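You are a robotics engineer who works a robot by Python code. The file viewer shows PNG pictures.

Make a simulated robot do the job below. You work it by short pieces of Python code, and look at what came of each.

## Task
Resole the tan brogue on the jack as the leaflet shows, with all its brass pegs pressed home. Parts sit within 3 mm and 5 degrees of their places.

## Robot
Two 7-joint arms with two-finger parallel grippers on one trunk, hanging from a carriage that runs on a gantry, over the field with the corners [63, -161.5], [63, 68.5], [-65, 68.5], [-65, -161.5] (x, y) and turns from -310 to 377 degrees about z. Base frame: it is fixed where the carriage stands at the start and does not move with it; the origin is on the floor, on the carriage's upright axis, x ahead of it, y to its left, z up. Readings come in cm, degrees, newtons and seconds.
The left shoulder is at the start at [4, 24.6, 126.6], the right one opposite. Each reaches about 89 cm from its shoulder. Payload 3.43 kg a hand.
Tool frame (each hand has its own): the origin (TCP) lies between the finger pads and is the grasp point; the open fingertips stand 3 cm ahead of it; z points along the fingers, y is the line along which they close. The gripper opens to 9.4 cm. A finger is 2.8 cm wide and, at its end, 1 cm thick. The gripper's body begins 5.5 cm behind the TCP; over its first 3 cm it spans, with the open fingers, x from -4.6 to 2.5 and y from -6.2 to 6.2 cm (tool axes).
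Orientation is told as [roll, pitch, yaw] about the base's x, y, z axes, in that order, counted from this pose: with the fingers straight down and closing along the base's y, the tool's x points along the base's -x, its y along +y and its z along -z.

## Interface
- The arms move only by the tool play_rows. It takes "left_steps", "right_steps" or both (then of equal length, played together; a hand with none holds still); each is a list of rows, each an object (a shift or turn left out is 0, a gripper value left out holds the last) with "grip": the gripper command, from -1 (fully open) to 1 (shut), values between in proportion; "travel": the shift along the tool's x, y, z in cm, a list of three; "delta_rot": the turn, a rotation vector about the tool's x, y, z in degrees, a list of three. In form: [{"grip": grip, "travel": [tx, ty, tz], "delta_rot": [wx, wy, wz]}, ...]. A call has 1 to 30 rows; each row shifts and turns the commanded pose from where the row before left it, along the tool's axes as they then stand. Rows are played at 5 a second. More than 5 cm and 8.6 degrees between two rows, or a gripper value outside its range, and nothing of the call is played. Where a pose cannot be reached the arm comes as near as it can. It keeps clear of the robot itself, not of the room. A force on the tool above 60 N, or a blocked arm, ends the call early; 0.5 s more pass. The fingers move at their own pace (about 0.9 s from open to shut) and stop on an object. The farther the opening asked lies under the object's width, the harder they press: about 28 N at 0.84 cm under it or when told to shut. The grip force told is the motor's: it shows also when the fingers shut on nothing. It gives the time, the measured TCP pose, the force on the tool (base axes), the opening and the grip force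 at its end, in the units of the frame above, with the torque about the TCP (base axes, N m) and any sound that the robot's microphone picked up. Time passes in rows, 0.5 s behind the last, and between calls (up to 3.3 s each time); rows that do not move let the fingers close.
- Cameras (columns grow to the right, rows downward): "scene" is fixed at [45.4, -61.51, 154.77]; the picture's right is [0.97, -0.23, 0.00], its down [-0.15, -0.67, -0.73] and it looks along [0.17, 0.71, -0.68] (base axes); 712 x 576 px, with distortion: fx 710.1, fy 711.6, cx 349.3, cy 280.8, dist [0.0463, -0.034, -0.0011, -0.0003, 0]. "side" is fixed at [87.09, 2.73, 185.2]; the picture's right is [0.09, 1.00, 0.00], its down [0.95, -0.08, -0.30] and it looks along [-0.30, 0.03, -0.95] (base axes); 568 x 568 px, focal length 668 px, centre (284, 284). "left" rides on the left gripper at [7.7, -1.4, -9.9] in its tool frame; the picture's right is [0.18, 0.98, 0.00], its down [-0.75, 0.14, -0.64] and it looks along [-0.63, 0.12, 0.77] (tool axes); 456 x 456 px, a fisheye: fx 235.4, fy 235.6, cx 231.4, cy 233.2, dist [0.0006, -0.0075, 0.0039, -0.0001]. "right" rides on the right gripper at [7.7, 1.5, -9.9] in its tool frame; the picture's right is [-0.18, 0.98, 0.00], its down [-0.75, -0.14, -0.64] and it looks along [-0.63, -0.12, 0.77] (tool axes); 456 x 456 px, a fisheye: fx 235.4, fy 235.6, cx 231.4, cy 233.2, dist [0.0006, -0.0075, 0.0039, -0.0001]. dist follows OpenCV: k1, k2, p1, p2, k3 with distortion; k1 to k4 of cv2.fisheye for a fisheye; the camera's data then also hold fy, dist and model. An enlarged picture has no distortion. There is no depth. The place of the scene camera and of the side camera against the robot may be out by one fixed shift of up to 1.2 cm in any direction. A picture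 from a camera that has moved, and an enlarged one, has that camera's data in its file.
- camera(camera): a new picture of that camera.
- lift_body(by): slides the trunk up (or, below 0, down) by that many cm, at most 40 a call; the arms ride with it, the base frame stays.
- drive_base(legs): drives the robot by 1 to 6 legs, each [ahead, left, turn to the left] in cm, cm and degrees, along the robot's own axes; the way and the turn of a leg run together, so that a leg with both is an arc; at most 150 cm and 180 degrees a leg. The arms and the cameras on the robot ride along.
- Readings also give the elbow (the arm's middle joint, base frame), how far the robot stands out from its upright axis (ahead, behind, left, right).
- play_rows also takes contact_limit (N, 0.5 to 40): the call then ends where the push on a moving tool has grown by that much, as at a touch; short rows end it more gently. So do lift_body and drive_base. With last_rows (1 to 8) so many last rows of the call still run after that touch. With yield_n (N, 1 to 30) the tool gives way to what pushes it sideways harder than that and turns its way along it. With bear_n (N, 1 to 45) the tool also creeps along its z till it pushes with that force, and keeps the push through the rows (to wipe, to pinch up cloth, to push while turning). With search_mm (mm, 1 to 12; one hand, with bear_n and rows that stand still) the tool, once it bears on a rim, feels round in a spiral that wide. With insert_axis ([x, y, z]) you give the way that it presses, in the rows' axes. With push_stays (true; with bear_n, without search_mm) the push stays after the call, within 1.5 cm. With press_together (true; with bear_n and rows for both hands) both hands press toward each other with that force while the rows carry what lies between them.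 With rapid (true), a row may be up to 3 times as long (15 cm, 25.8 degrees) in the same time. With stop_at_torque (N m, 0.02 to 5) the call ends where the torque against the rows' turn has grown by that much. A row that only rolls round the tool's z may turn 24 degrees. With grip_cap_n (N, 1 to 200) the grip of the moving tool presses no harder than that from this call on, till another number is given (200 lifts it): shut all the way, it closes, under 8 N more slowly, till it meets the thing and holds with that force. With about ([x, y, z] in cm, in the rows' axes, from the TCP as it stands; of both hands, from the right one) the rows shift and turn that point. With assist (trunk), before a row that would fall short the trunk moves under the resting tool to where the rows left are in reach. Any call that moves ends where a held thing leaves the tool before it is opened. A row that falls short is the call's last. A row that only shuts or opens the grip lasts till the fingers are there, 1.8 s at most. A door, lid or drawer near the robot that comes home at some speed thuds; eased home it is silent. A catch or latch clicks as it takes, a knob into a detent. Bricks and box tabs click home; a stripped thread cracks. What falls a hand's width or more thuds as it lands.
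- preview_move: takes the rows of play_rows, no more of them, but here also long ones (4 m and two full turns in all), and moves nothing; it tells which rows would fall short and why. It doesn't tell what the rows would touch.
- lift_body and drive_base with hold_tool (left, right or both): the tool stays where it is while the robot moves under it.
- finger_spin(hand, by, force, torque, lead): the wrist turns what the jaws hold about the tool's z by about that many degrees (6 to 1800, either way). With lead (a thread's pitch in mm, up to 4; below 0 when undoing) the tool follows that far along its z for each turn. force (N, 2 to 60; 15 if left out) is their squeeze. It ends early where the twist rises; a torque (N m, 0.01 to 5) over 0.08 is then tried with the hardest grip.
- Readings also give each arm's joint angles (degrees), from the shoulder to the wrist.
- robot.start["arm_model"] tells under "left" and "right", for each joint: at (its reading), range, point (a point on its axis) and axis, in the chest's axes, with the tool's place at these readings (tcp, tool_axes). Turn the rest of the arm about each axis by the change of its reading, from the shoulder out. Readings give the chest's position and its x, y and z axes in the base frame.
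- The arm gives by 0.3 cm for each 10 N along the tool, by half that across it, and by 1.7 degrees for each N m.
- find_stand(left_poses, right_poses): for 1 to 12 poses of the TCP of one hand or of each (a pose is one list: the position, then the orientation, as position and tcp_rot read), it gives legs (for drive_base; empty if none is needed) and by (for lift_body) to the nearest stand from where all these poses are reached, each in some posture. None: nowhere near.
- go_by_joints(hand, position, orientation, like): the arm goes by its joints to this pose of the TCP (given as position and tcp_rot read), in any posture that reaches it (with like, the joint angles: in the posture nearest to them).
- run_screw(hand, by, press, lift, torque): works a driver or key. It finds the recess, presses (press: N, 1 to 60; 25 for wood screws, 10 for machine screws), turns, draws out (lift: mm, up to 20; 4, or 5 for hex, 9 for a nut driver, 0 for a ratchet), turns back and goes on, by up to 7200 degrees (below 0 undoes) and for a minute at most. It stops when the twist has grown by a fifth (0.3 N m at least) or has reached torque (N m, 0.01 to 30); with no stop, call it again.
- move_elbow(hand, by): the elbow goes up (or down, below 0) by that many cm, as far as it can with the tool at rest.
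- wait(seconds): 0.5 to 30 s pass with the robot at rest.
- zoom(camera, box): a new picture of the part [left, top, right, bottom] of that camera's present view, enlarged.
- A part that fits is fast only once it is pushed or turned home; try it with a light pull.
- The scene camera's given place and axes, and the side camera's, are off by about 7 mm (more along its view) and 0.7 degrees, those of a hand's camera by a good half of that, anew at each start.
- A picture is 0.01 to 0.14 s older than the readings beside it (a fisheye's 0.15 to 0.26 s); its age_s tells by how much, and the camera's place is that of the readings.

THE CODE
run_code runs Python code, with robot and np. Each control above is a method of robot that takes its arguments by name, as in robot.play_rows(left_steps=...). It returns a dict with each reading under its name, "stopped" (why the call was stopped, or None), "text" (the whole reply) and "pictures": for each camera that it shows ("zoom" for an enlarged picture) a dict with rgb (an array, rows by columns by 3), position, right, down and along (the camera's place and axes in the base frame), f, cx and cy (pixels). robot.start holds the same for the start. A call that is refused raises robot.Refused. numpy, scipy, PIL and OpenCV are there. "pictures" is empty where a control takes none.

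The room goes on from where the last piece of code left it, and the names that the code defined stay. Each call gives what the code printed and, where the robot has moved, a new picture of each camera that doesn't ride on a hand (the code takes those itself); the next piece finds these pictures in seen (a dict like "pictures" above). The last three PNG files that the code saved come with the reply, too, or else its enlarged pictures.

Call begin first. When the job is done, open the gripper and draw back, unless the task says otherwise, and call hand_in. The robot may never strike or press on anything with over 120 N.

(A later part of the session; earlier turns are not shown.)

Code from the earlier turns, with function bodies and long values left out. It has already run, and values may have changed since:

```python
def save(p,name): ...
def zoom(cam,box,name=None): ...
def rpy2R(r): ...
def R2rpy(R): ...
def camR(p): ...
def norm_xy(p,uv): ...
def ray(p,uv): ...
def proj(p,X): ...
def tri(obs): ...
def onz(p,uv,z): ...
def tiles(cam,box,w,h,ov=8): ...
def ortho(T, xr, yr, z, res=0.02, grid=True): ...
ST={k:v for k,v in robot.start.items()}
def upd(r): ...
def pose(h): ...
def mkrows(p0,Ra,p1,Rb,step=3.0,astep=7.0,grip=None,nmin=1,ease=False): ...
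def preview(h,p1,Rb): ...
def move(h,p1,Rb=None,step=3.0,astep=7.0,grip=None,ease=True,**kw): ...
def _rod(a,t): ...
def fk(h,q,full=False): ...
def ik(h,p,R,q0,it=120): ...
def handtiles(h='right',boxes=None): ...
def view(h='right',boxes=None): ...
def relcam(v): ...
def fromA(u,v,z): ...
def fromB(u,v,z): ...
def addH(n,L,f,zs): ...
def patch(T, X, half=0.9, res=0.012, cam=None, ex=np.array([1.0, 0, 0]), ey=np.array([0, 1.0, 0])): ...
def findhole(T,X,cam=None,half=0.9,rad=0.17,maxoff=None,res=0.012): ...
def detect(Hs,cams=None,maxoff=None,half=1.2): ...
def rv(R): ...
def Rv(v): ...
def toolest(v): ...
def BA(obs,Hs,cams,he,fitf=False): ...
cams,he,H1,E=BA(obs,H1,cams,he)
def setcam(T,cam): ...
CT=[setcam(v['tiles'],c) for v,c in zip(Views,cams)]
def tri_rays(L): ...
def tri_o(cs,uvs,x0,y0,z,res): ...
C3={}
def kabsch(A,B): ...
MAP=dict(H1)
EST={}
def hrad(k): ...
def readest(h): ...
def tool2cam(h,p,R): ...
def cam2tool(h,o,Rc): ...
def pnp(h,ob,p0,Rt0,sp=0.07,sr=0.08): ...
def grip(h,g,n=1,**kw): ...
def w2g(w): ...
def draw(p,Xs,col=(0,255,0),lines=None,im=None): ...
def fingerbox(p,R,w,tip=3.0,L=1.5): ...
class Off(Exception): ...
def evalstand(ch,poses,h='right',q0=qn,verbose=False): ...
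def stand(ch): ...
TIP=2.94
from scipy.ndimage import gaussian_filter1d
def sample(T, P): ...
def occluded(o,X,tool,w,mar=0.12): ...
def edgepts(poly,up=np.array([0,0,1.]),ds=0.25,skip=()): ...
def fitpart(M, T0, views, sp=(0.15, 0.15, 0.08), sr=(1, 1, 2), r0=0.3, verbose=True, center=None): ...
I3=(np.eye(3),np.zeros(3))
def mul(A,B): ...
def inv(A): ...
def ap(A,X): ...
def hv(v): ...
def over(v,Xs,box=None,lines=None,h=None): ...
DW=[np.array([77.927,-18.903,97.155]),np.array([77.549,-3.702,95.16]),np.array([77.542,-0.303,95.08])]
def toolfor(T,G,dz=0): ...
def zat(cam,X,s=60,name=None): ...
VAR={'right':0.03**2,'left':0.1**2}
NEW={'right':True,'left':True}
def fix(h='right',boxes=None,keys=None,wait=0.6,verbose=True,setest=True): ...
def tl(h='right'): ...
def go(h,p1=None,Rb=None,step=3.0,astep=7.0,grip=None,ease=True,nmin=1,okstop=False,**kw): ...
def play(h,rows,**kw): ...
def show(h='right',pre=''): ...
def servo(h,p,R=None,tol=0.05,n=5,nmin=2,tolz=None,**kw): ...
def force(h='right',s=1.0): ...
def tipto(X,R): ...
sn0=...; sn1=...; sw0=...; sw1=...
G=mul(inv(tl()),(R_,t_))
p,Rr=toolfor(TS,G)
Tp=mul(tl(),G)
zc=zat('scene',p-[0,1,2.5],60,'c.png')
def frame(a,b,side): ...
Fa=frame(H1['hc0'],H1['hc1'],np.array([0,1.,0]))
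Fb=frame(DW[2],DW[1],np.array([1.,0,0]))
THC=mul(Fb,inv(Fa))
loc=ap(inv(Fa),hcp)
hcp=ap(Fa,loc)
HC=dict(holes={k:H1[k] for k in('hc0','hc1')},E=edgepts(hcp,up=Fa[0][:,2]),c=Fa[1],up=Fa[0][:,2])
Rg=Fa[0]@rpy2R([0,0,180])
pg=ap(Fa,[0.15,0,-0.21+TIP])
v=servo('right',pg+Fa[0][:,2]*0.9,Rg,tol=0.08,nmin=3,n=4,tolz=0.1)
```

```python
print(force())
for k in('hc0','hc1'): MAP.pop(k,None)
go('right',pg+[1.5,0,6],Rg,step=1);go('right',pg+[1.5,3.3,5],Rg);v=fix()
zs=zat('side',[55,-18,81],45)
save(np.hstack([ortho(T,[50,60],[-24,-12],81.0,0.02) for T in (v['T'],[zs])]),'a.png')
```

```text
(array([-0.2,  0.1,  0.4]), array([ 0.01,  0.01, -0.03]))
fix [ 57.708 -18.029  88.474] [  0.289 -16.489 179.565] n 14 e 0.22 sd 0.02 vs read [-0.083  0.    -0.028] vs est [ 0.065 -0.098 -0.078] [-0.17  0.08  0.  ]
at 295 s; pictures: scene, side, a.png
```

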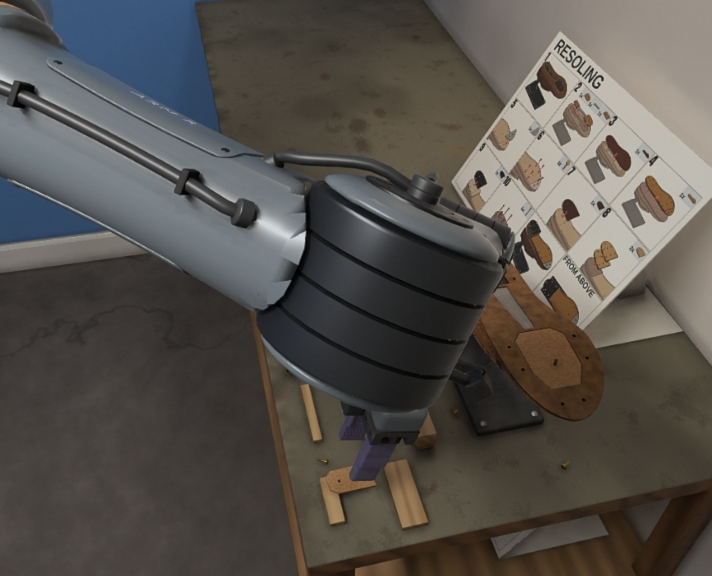

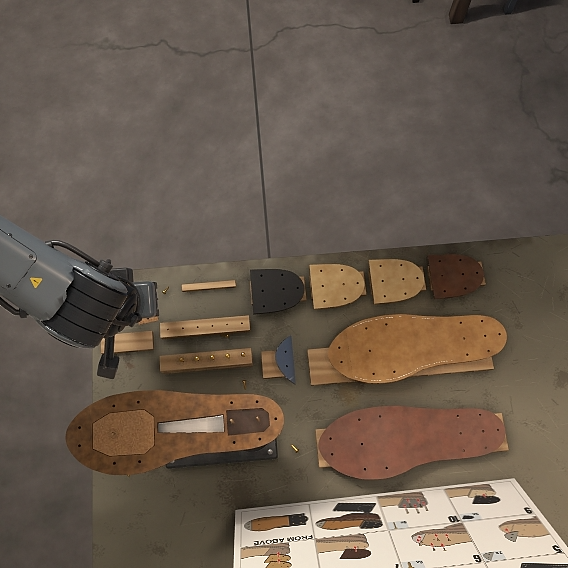

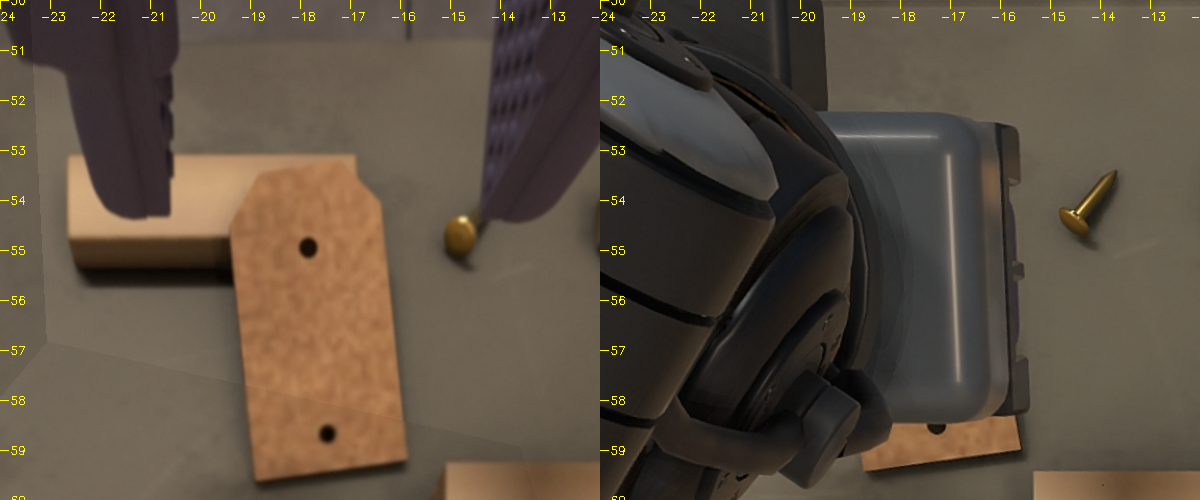

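```python
v1=v;zc=zat('scene',[56,-18,81],55)
o=v['cam'][0]
def alongray(o,P,z): P=np.array(P,float);return o+(P-o)*(z-o[2])/(P[2]-o[2])
a=alongray(o,[54.95,-17.84,81],81.03);b=alongray(o,[58.68,-17.46,81],80.46)
T0=mul(frame(a,b,np.array([0,1.,0])),inv(Fa))
go('right',[58,-13,90],[0,0,110]);v2=fix()
Th=fitpart(HC,T0,[(v1['T'],(v1['tp'],v1['tR']),4.2),hv(v2),([zc],None,0)],sp=0.3,sr=3)
Fn=mul(Th,Fa);print(Fn,ap(Th,hcp))
save(over(v2,ap(Th,np.r_[hcp,[H1['hc0'],H1['hc1']]])),'a.png')
Tn=tiles('side',[220,240,520,490],130,130);Tn=setcam(Tn,cams[0])
for k,X in MAP.items():
    d=findhole(Tn,X,None,half=0.8,rad=hrad(k))
    if d is None or np.linalg.norm(d['X']-X)>0.03: print(k,None if d is None else d['X']-X,end='; ')
```

```text
fix [ 57.988 -13.041  90.08 ] [  0.101  -0.424 109.778] n 5 e 0.34 sd 0.027 vs read [-0.02  -0.074 -0.018] vs est [-0.012 -0.041  0.08 ] [ 0.36  0.24 -0.22]
part d [ 0.013 -0.005  0.021] rot [-2.16  1.36  0.68] holes 5 edges 90 res 0.18 sd [0.003 0.003 0.008 0.426 0.246 0.127]
(array([[ 0.972, -0.141,  0.189],
       [ 0.136,  0.99 ,  0.039],
       [-0.193, -0.012,  0.981]]), array([ 56.679, -17.622,  80.766])) [[ 59.248 -18.866  80.32 ]
 [ 58.807 -15.686  80.278]
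 [ 54.252 -16.428  81.187]
 [ 53.556 -17.245  81.354]
 [ 53.78  -18.825  81.373]
 [ 54.675 -19.402  81.224]]
bl0 None; bl1 None; bl2 None; bl3 None; dk4 None; tp0 None; tp1 None; sh0 None; sh1 None; sh2 None; sh3 None; sh4 None; sh5 None;
at 300 s; pictures: scene, side, a.png
```

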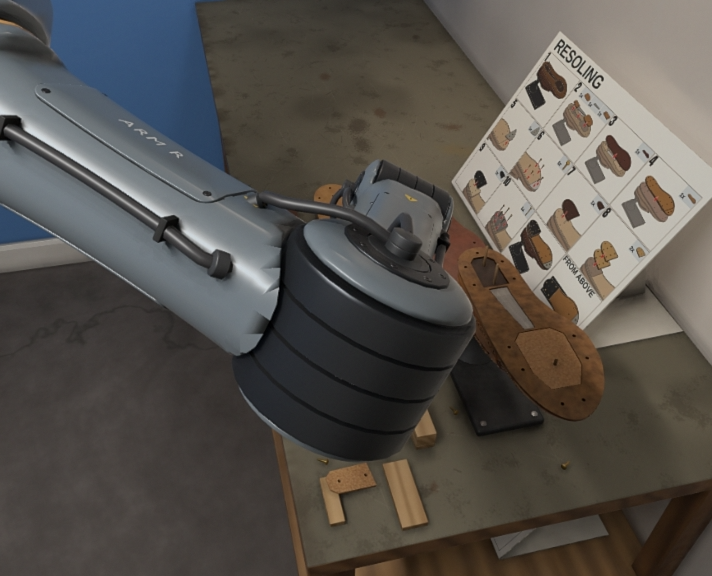

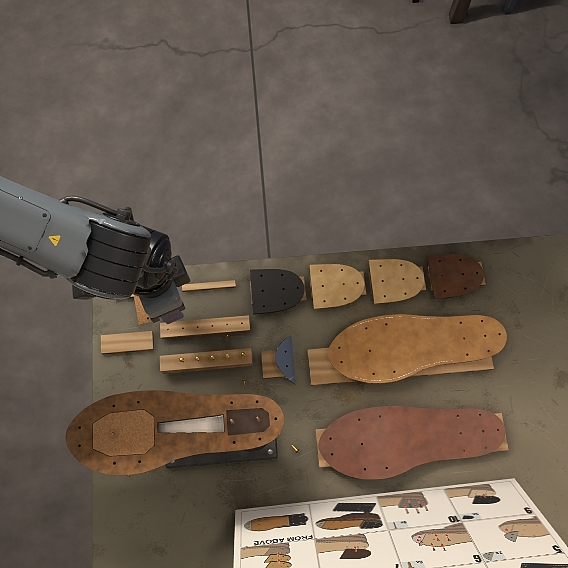

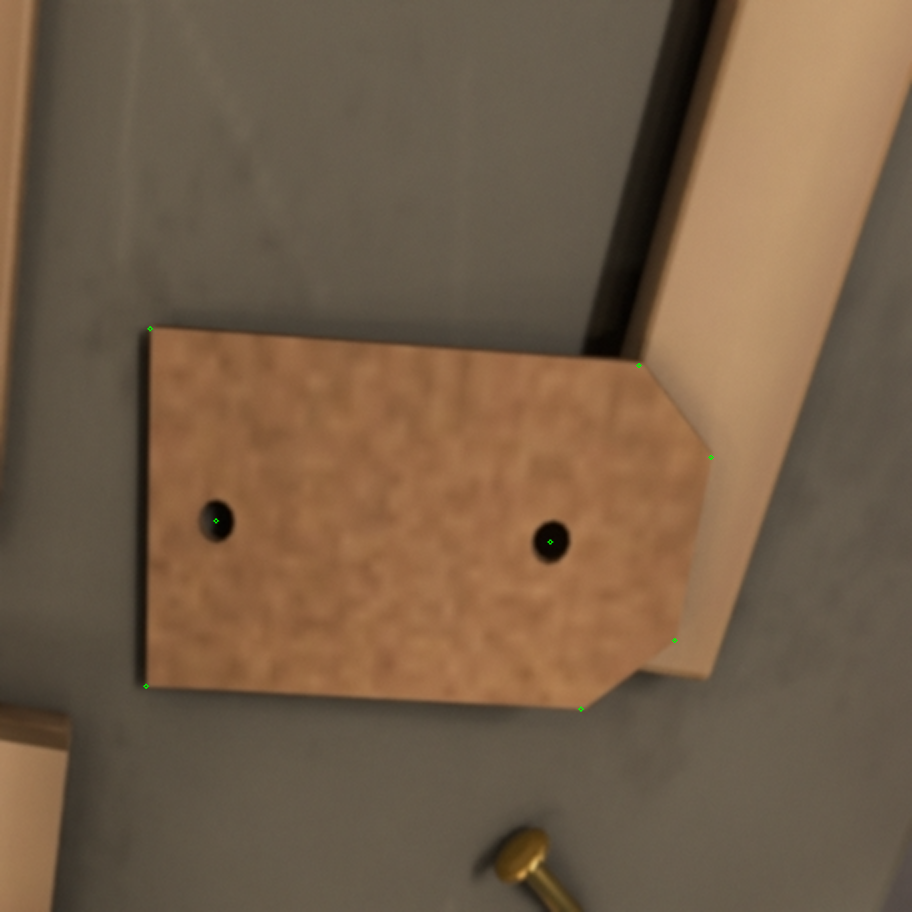

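```python
grip('right',w2g(3.95))
Rg=Fn[0]@rpy2R([0,0,180]);nz=Fn[0][:,2];pg=ap(Fn,[0.15,0,-0.2+TIP]);print(pg,R2rpy(Rg))
go('right',pg+nz*5,Rg);v=fix();_=fitpart(HC,Th,[hv(v)])
v=servo('right',pg+nz*0.8,Rg,tol=0.08,nmin=3,n=4,tolz=0.1)
_=fitpart(HC,Th,[hv(v)])
save(over(v,ap(Th,np.r_[hcp,[H1['hc0'],H1['hc1']]])),'a.png')
```

```text
[ 57.343 -17.494  83.426] [   0.721  -11.123 -172.05 ]
fix [ 58.274 -17.311  88.242] [   0.935  -11.102 -172.254] n 11 e 0.16 sd 0.02 vs read [-0.059 -0.021 -0.023] vs est [-0.015 -0.012 -0.09 ] [-0.2  -0.05 -0.16]
part d [ 0.013 -0.003  0.014] rot [-0.03 -0.25 -0.07] holes 2 edges 49 res 0.16 sd [0.026 0.005 0.038 0.781 0.402 0.218]
servo 4 at [ 57.432 -17.415  84.164] [   0.94  -11.62 -171.88] err [-0.062  0.048 -0.047] [-0.28  0.46  0.21] cmd err [-0.011  0.009 -0.011] n 8
part d [ 0.006 -0.004  0.001] rot [ 0.32 -0.05 -0.1 ] holes 2 edges 47 res 0.26 sd [0.026 0.006 0.031 0.806 0.396 0.22 ]
at 312 s; pictures: scene, side, a.png
```

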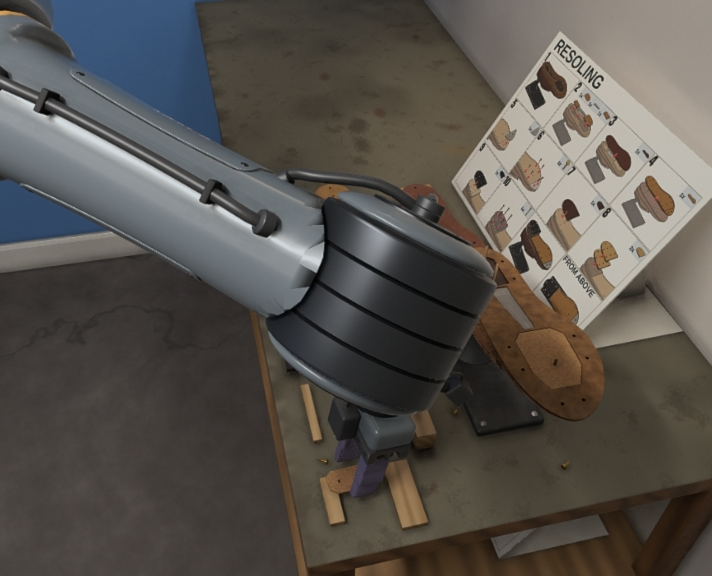

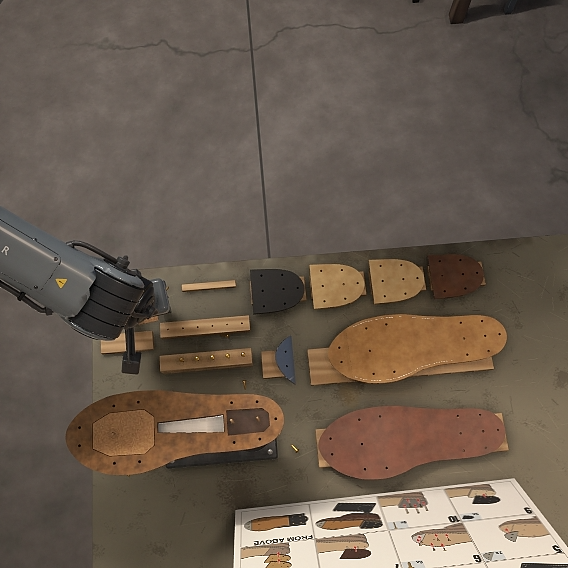

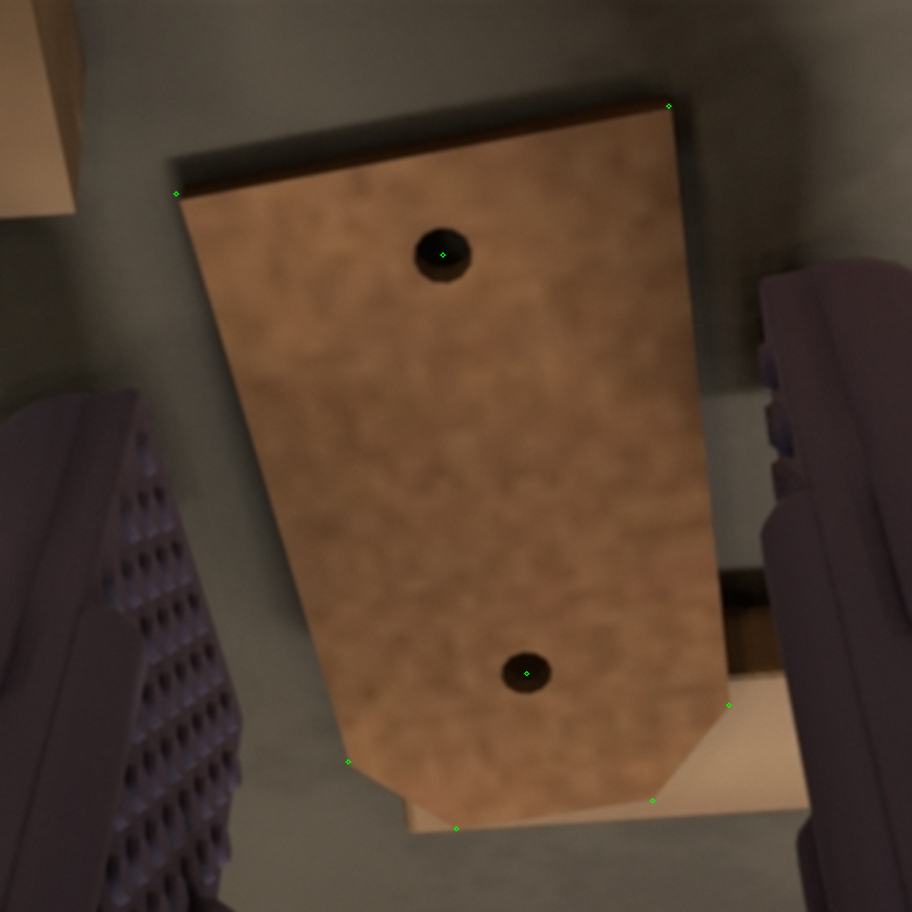

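```python
def servo(h,p,R=None,tol=0.05,n=5,nmin=2,tolz=None,atol=0.22,**kw):
    p=np.array(p,float)
    if R is None: R=EST[h][1]
    if np.shape(R)==(3,): R=rpy2R(R)
    for i in range(n):
        Rc=EST[h][1];a=rv(R@Rc.T);an=np.degrees(np.abs(a).max())
        Rq=Rc if an<atol else (R if an>0.8 else Rv(a*0.6)@Rc)
        go(h,p+np.random.randn(3)*0.004,Rq,step=1.0,astep=4,nmin=2);v=fix(h,verbose=False,**kw)
        e=v['tp']-p;a=np.degrees(rv(v['tR']@R.T))
        if i+1>=nmin and np.abs(e[:2]).max()<tol and abs(e[2])<(tolz or tol) and np.abs(a).max()<atol: break
    print('servo',i+1,'at',v['tp'],R2rpy(v['tR']).round(2),'err',e,a.round(2),'cmd err',EST[h][0]-p,'n',len(v['ob']))
    return v
v=servo('right',pg,Rg,tol=0.1,nmin=1,n=4,tolz=0.04,atol=0.5)
grip('right',1,grip_cap_n=14);grip('right',1,n=3);show()
v=fix(setest=False);Tp=fitpart(HC,Th,[hv(v)],sp=(0.2,0.2,0.03));G=mul(inv(tl()),Tp)
go('right',EST['right'][0]+nz*3,step=0.6);show();v=fix()
Tp=fitpart(HC,mul(tl(),G),[hv(v)],sp=(0.1,0.1,0.02));G=mul(inv(tl()),Tp);print(ap(G,np.r_[hcp,[H1['hc0'],H1['hc1']]]))
save(over(v,ap(Tp,np.r_[hcp,[H1['hc0'],H1['hc1']]])),'a.png')
```

```text
servo 1 at [ 57.371 -17.394  83.429] [   0.93  -11.62 -171.87] err [0.028 0.1   0.004] [-0.28  0.46  0.22] cmd err [0.01  0.027 0.004] n 7
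 r [57.3, -17.44, 83.4] [0.9, -11.7, -172.1] F [-0.4, -0.2, 0.5] T [-0.01, 0.01, 0.0] w 3.13 gf 13.4
fix [ 57.386 -17.411  83.372] [   0.933  -11.631 -172.061] n 7 e 0.16 sd 0.016 vs read [-0.004  0.027  0.031] vs est [ 0.032  0.057 -0.057] [-0.    0.01 -0.19]
part d [-0.038  0.043  0.003] rot [0.99 0.   0.43] holes 2 edges 17 res 0.36 sd [0.025 0.004 0.027 0.96  0.334 0.221]
 r [57.79, -17.3, 86.26] [0.9, -11.7, -172.1] F [0.4, -0.1, 0.8] T [0.01, -0.01, -0.03] w 3.13 gf 13.3
fix [ 57.843 -17.354  86.302] [   0.949  -11.683 -172.055] n 9 e 0.12 sd 0.018 vs read [-0.021 -0.08   0.061] vs est [-0.078 -0.004 -0.071] [-0.02  0.06 -0.18]
part d [-0.001 -0.003  0.003] rot [ 0.22 -0.11  0.04] holes 1 edges 19 res 0.17 sd [0.018 0.008 0.019 0.778 0.268 0.214]
[[ 2.212  1.581  2.703]
 [ 2.183 -1.628  2.632]
 [-2.518 -1.467  2.699]
 [-3.328 -0.745  2.726]
 [-3.309  0.85   2.762]
 [-2.48   1.536  2.766]
 [-1.924  0.043  2.725]
 [ 1.481  0.002  2.677]]
at 319 s; pictures: scene, side, a.png
```

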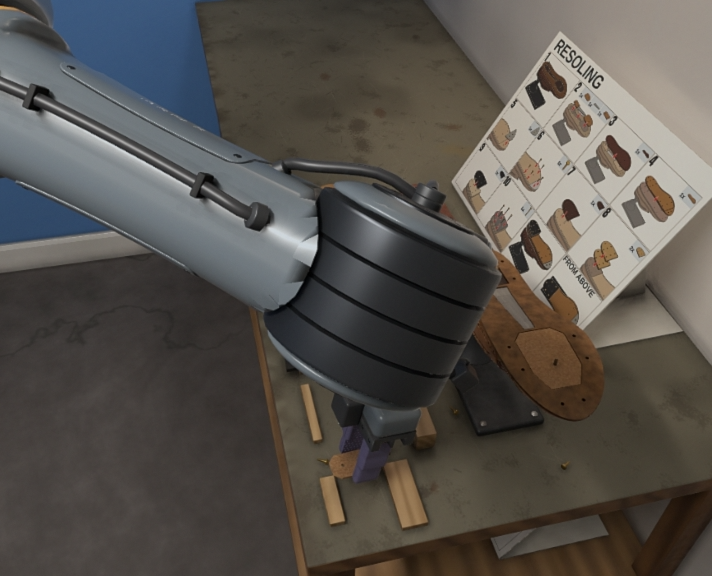

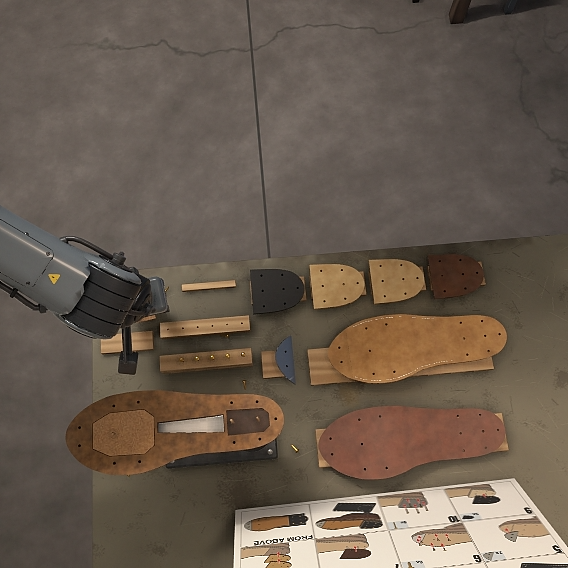

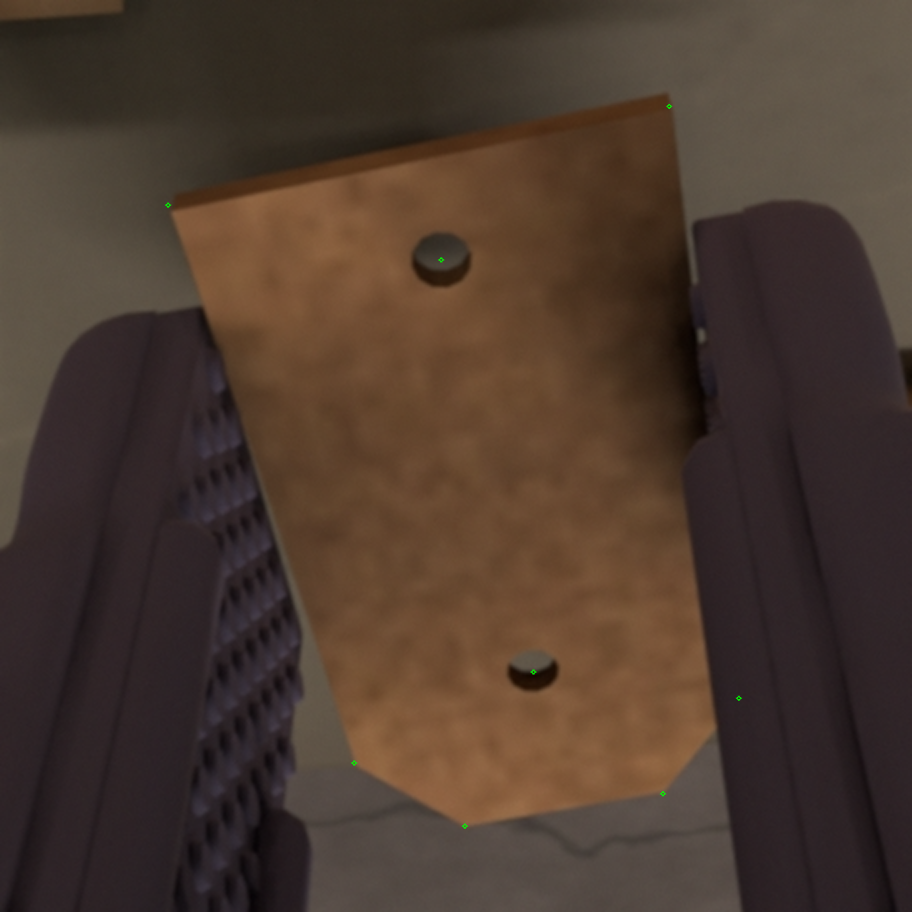

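```python
p,Rr=toolfor(THC,G);print(p,R2rpy(Rr))
e=R2rpy(Rr);e[0]*=0.5;Rr2=rpy2R(e);c=ap(G,Fa[1]);p=p+Rr@c-Rr2@c;Rr=Rr2
go('right',[60,-15,104],[0,0,150]);go('right',p+[0,0,6.5],Rr);v=fix()
v=servo('right',p+[0,0,3.55],Rr,tol=0.06,nmin=4,n=6,tolz=0.1)
Tp=fitpart(HC,mul(tl(),G),[hv(v)],sp=(0.1,0.1,0.02));print(ap(Tp,[H1['hc1'],H1['hc0']])-DW[1:])
def slide(p,R,step=0.08,lim=6,h='right'):
    r=go(h,p,R,step=step,ease=False,contact_limit=lim,okstop=True);F,T=force(h);print('slide: z left %.2f'%(EST[h][0][2]-p[2]),'F',F,'T',T);return r,F
r,F=slide(p+[0,0,2.3],Rr)
v=fix(setest=False);print(v['tp']-p)
save(over(v,ap(mul(tl(),G),np.r_[hcp,[H1['hc0'],H1['hc1']]])),'a.png');zc=zat('scene',p,60,'c.png')
```

```text
[77.626 -2.198 97.822] [ 1.263  0.568 89.411]
fix [ 77.578  -2.227 104.486] [ 0.331  0.284 89.554] n 37 e 0.40 sd 0.008 vs read [-0.08   0.018  0.01 ] vs est [-0.018 -0.029  0.164] [ 0.28 -0.3   0.15]
servo 4 at [ 77.608  -2.211 101.427] [ 0.48  0.58 89.2 ] err [ 0.012 -0.013  0.054] [-0.02 -0.15 -0.21] cmd err [-0.001  0.001  0.012] n 36
part d [-0.003 -0.009  0.002] rot [-0.07 -0.11 -0.18] holes 2 edges 19 res 0.24 sd [0.004 0.012 0.019 0.244 0.68  0.13 ]
[[ 0.005 -0.025  3.609]
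 [ 0.029 -0.019  3.603]]
slide: z left 0.00 F [0.2 0.6 0.4] T [ 0.02 -0.01 -0.02]
fix [ 77.589  -2.155 100.114] [ 0.786  0.529 89.246] n 36 e 0.37 sd 0.005 vs read [-0.012  0.044  0.022] vs est [-0.007  0.043 -0.009] [ 0.04  0.15 -0.17]
[-0.007  0.043  2.291]
at 337 s; pictures: scene, side, a.png, c.png
```

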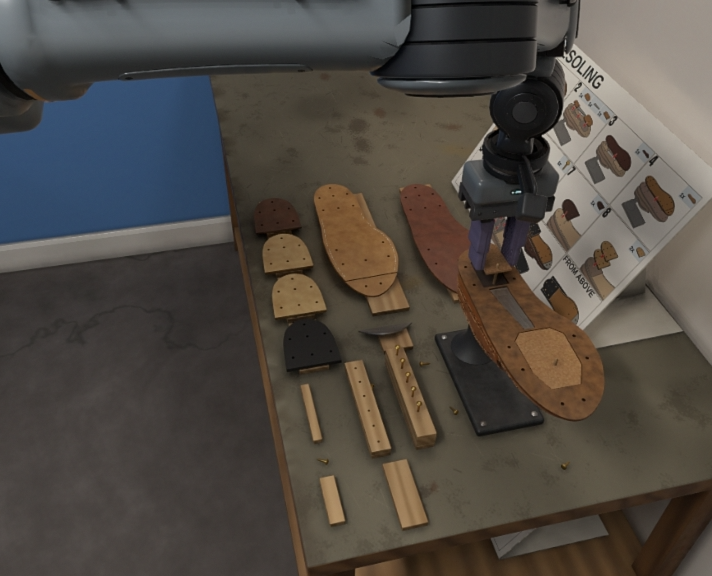

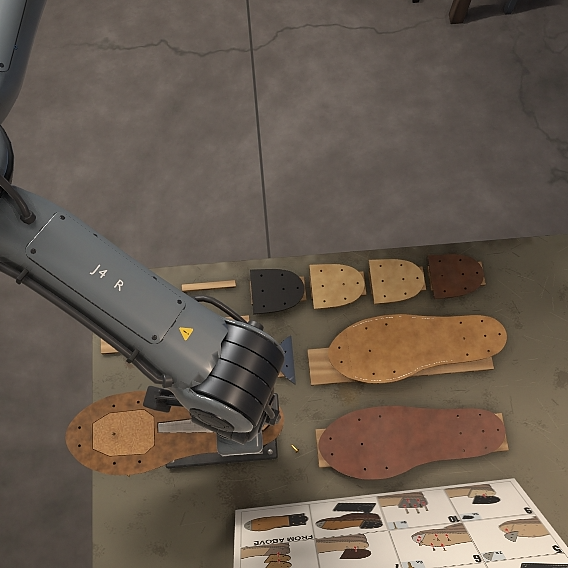

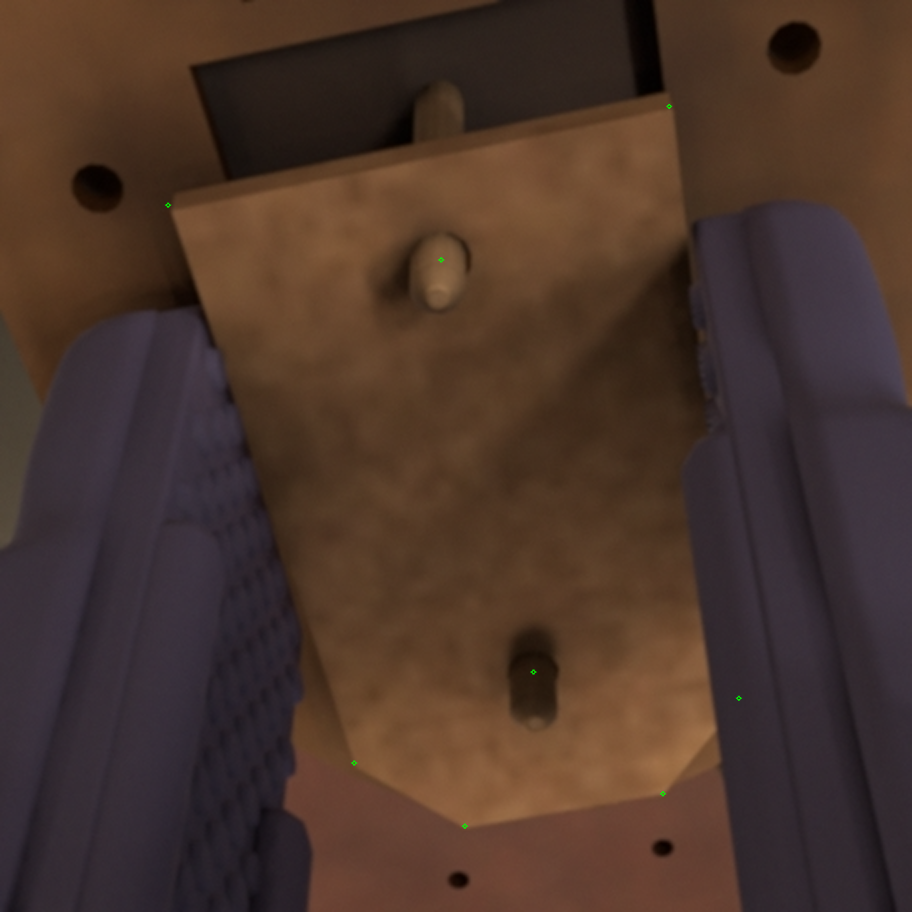

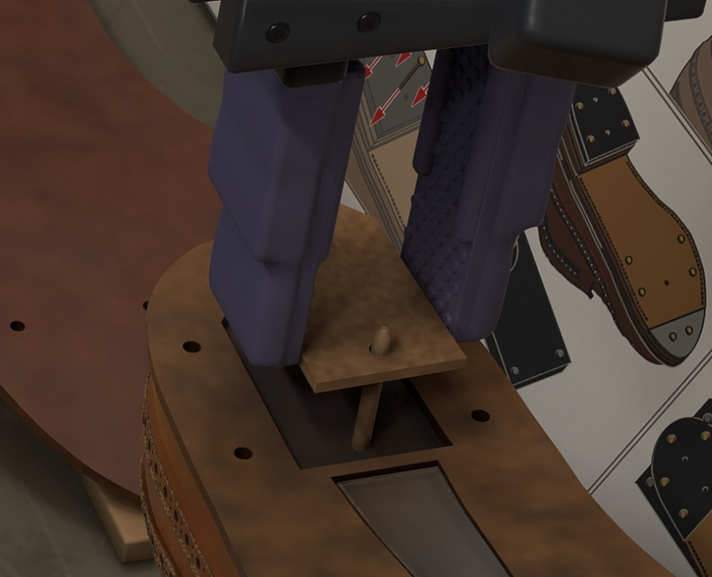

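```python
r,F=slide(p+[0,0,-0.05],Rr,step=0.08,lim=5)
v=fix(setest=False);print(v['tp']-p)
grip('right',w2g(4.0),n=3)
go('right',EST['right'][0]+[0,0,4.5],step=0.8);grip('right',-1)
go('right',[77.5,1,103],[0,0,90]);v=fix()
_=fitpart(HC,THC,[hv(v)],sp=(0.1,0.1,0.2))
save(over(v,ap(THC,hcp)),'a.png');zc=zat('scene',p-[0,2,2.5],60,'c.png')
```

```text
STOPPED stopped in row 29 (right hand): the force on the tool changed by as much as was asked; the comm
slide: z left 0.27 F [ 0.  -0.8  0.8] T [-0.01 -0.01 -0.01]
fix [77.591 -2.192 98.107] [ 0.784  0.565 89.238] n 32 e 0.42 sd 0.005 vs read [-0.025  0.014  0.009] vs est [-0.005  0.006  0.064] [ 0.    0.15 -0.17]
[-0.005  0.006  0.284]
fix [ 77.361   0.996 103.11 ] [ 0.182  0.164 90.192] n 39 e 0.62 sd 0.006 vs read [-0.049  0.009 -0.02 ] vs est [-0.139 -0.004  0.11 ] [-0.16  0.18  0.19]
part d [-0.015 -0.011 -0.011] rot [ 0.72  0.31 -0.32] holes 1 edges 50 res 0.15 sd [0.006 0.02  0.052 0.723 0.921 0.18 ]
at 351 s; pictures: scene, side, a.png, c.png
```

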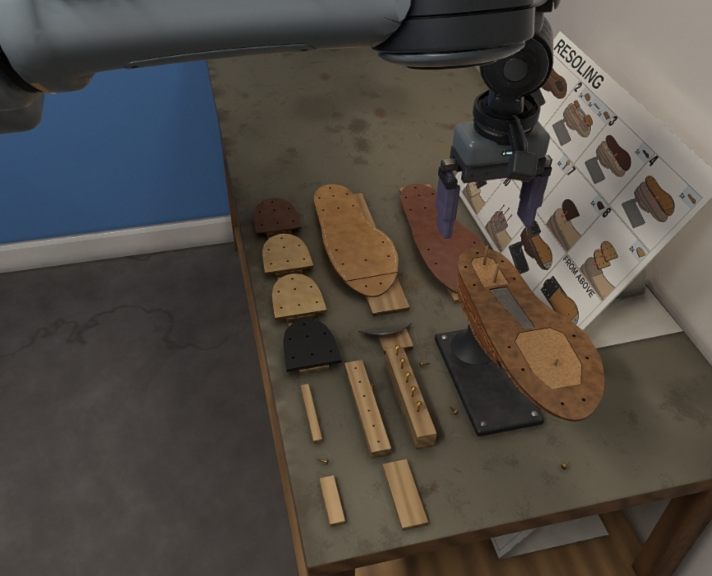

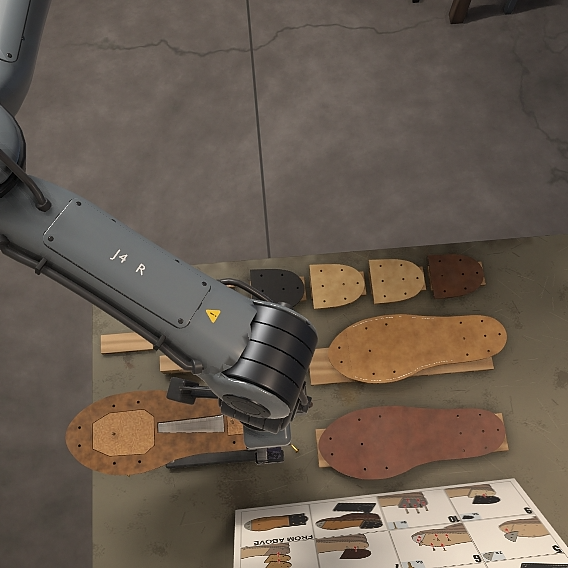

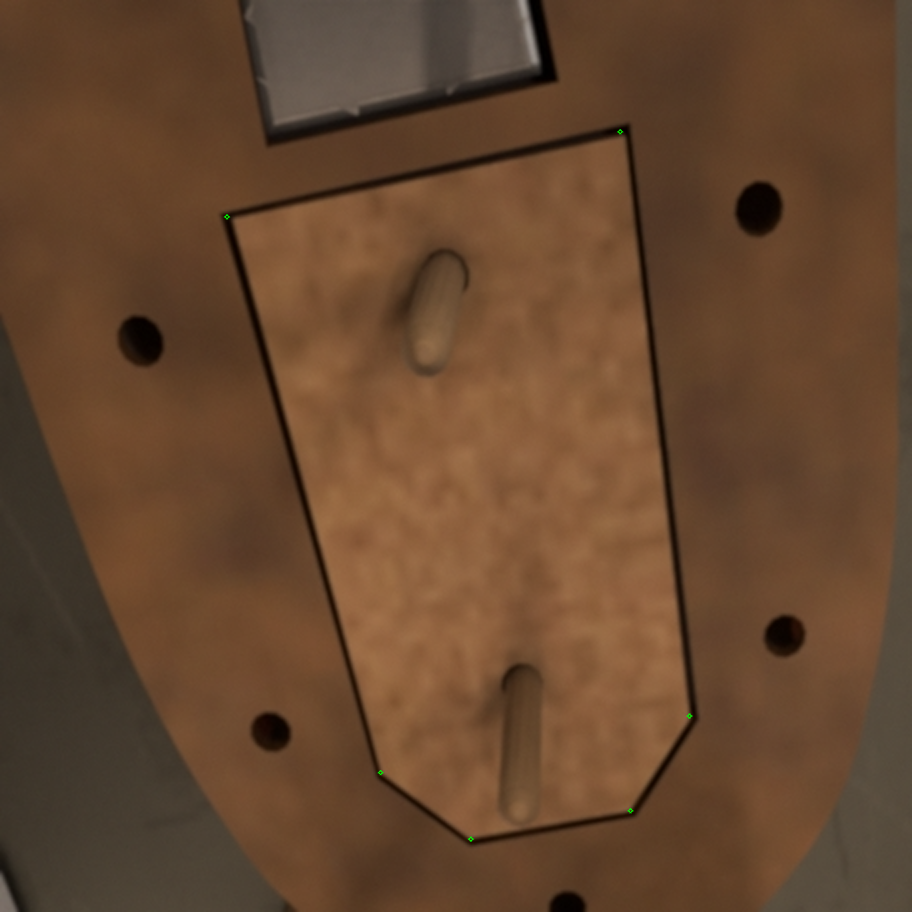

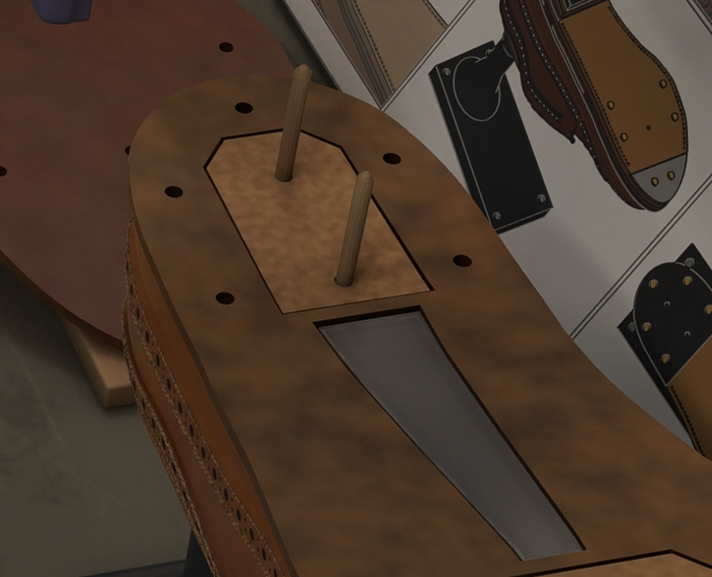

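```python
from scipy.interpolate import PchipInterpolator
PROF=PchipInterpolator([-26,-23.5,-21.74,-19.5,-18.9,-17.2,-15.7,-14.96,-13.74,-13.34,-10,-7,-6,-4.84,-3.7,-0.3,2.0,4],[96.15,96.595,96.84,97.10,97.155,97.22,97.19,97.125,96.97,96.92,96.27,95.56,95.37,95.23,95.16,95.083,95.03,94.98])
pair={0:0,1:1,2:2,3:3,5:4,6:5,7:6,8:7,12:8,13:9,11:10}
R_,t_,e=kabsch([H1[f'ms{a}'] for a in pair],[H1[f'sh{b}'] for b in pair.values()]);TMS0=(R_,t_)
# outline of the welt in the shoe frame from the side view
def outline(T,A,yr=(-24.5,2.5),dy=0.5):
    # A maps shoe frame -> world
    out=[]
    for y in np.arange(*yr,dy):
        xs=np.arange(71,85,0.01);P=ap(A,np.c_[xs,np.full_like(xs,y),np.full_like(xs,PROF(y))])
        C=np.concatenate([sample(T,P[i:i+20][None])[0][0] for i in range(0,len(P),20)])
        m=gaussian_filter1d((C[:,0]-C[:,1])/(C[:,0]+C[:,1]+1),2)>0.13
        i0=np.argmin(abs(xs-77.7));k=np.where(m)[0];out.append((y,xs[k[0]],xs[k[-1]]))
    return np.array(out)
ol=outline(CT[0],inv(TMS0),(-14,1.1));print(np.c_[ol,ol[:,2]-ol[:,1],(ol[:,2]+ol[:,1])/2])
full=outline(CT[0],inv(TMS0),(-25,3));w=full[:,2]-full[:,1];print('centroid y',(full[:,0]*w).sum()/w.sum(),'area',w.sum()*0.5)
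save(ortho(CT[0],[59,89],[6,42],81.6,0.03),'a.png')
```

```text
[[-14.     72.68   82.75   10.07   77.715]
 [-13.5    72.71   82.62    9.91   77.665]
 [-13.     72.74   82.45    9.71   77.595]
 [-12.5    72.8    82.26    9.46   77.53 ]
 [-12.     72.87   82.04    9.17   77.455]
 [-11.5    72.96   81.84    8.88   77.4  ]
 [-11.     73.05   81.71    8.66   77.38 ]
 [-10.5    73.14   81.61    8.47   77.375]
 [-10.     73.22   81.53    8.31   77.375]
 [ -9.5    73.3    81.45    8.15   77.375]
 [ -9.     73.38   81.36    7.98   77.37 ]
 [ -8.5    73.44   81.3     7.86   77.37 ]
 [ -8.     73.48   81.26    7.78   77.37 ]
 [ -7.5    73.53   81.22    7.69   77.375]
 [ -7.     73.59   81.24    7.65   77.415]
 [ -6.5    73.65   81.24    7.59   77.445]
 [ -6.     73.7    81.25    7.55   77.475]
 [ -5.5    73.75   81.24    7.49   77.495]
 [ -5.     73.78   81.24    7.46   77.51 ]
 [ -4.5    73.8    81.24    7.44   77.52 ]
 [ -4.     73.82   81.25    7.43   77.535]
 [ -3.5    73.84   81.24    7.4    77.54 ]
 [ -3.     73.87   81.22    7.35   77.545]
 [ -2.5    73.91   81.19    7.28   77.55 ]
 [ -2.     73.94   81.16    7.22   77.55 ]
 [ -1.5    73.98   81.12    7.14   77.55 ]
 [ -1.     74.05   81.05    7.     77.55 ]
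 [ -0.5    74.13   80.96    6.83   77.545]
 [  0.     74.25   80.84    6.59   77.545]
 [  0.5    74.4    80.72    6.32   77.56 ]
 [  1.     74.57   80.7     6.13   77.635]]
centroid y -11.941801133885738 area 229.3000000001173
at 351 s; pictures: a.png
```

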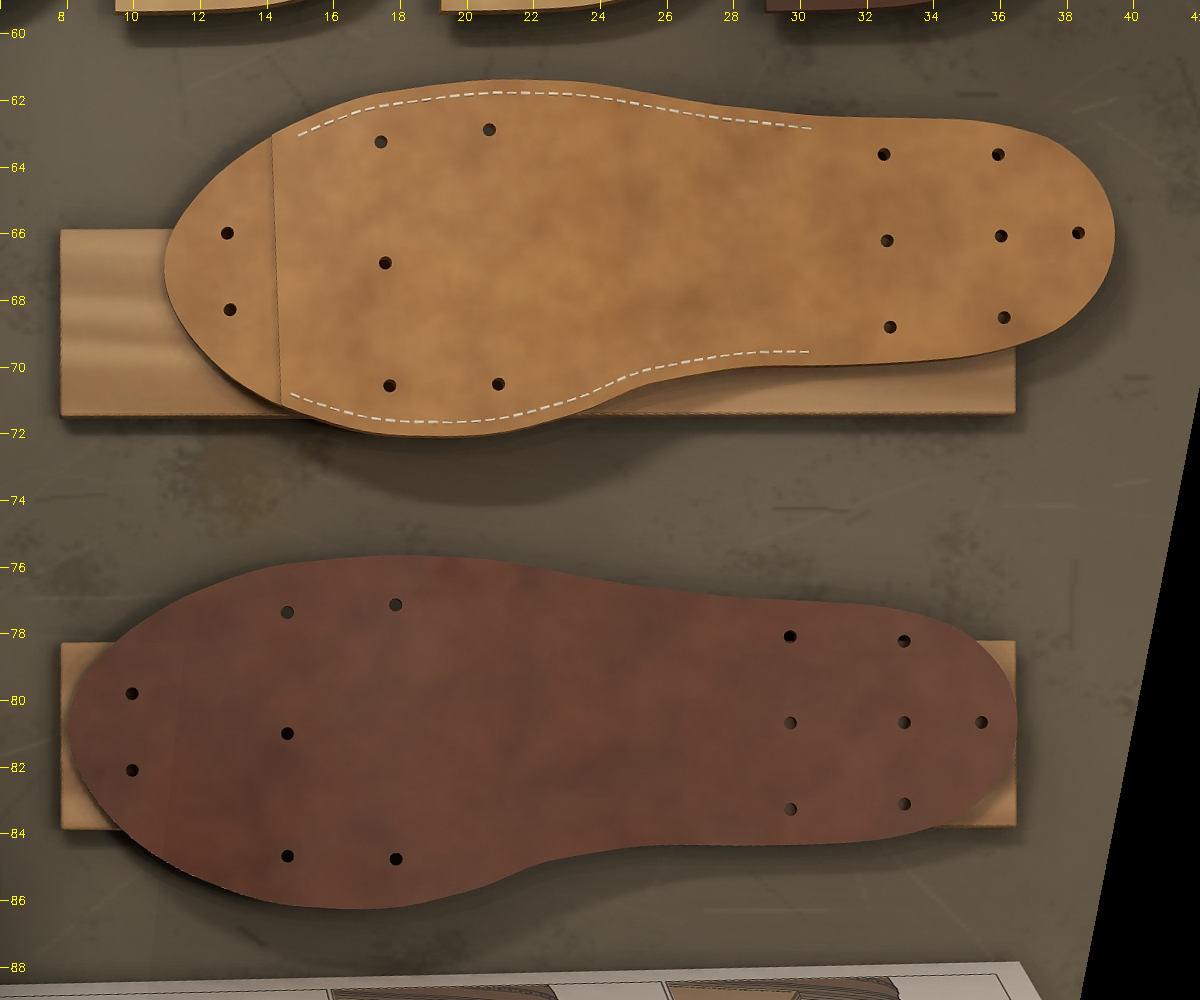

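```python
Rs=Rv(np.radians([-9.7,0,0]))@rpy2R([0,0,90])
def solegrasp(T0,depth):
    tip=np.array([77.37,-6.3,95.48-depth]);A=mul(inv(T0),(Rs,tip-Rs@[0,0,TIP]));return A[1],A[0]
pg,Rg=solegrasp(TMS0,0.38);print(pg,R2rpy(Rg))
posesB=[(pg,Rg),(pg+[0,0,22],Rg),([77.4,-6,98.5],Rs),([77.4,-6,106],Rs),([66,30,84],Rg),([66,30,106],Rg),[55.5,33,84,0,0,90],[58,30,104,0,0,90],[55.5,13,84,0,0,90],[77.5,-2,103,0,0,90]]
for ch in ([23,10,136],[25,20,134],[27,25,134],[24,28,132],[30,22,136],[27,32,134]):
    print(ch,evalstand(ch,posesB))
```

```text
[80.48  27.549 83.949] [ 0.043  6.681 90.001]
[23, 10, 136] [-21. -16.  17.  17. -31. -13. -11.  -2.  22.  22.]
[25, 20, 134] [-12.  -0.  16.  14.   5.   7.   8.  13.  23.  20.]
[27, 25, 134] [ 2. 12. 15. 13. 14. 15. 15. 19. 23. 18.]
[24, 28, 132] [ 4. 14. 15. 12. 18. 20. 20. 25. 23. 17.]
[30, 22, 136] [-2. 10. 16. 14. 10. 10. 11. 13. 23. 19.]
[27, 32, 134] [19. 19. 15. 11. 19. 23. 21. 19. 25. 16.]
at 351 s; pictures: none, as the robot has not moved
```

```python
go('right',[72,2,109],[0,0,90]);stand([27,32,134]);VAR['right']=0.1**2;NEW['right']=True
MS=dict(holes={k:H1[k] for k in H1 if k[:2]=='ms'});MS['c']=np.mean(list(MS['holes'].values()),0)
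nz=-Rg[:,2]
go('right',pg+nz*6,Rg);v=fix();_=fitpart(MS,I3,[hv(v)])
grip('right',w2g(8.9))
v=servo('right',pg+nz*1.0,Rg,tol=0.08,nmin=3,n=4,tolz=0.1)
_=fitpart(MS,I3,[hv(v)]);show();print(ST['right_joint angles'])
X,Ln=fingerbox(pg,Rg,8.9,TIP,0.3)
save(over(v,X,lines=Ln,box=[110,30,360,280]),'a.png')
```

```text
chest [26.8, 32.75, 134.07] [26.66, 33.01, 0.2]
fix [80.597 28.316 89.766] [-0.121  6.559 90.003] n 32 e 0.56 sd 0.005 vs read [-0.184 -0.032  0.012] vs est [ 0.112  0.069 -0.142] [ 0.12 -0.16  0.02]
part d [-0.     0.004 -0.002] rot [-0.04  0.   -0.02] holes 12 edges 0 res 0.14 sd [0.002 0.004 0.005 0.043 0.12  0.013]
servo 4 at [80.435 27.541 85.002] [-0.14  6.58 90.01] err [-0.046 -0.124  0.06 ] [ 0.1  -0.18  0.03] cmd err [-0.01  -0.032  0.017] n 23
part d [0.    0.005 0.001] rot [-0.05 -0.03 -0.01] holes 7 edges 0 res 0.13 sd [0.003 0.004 0.006 0.075 0.136 0.025]
 r [80.47, 27.52, 84.93] [-0.1, 6.6, 90.0] F [-0.1, 0.2, -0.1] T [-0.01, 0.0, 0.0] w 8.89 gf 0.0
[81.8, -3.8, -128.7, 55.7, -59.1, 10.3, 65.8]
at 368 s; pictures: scene, side, a.png
```

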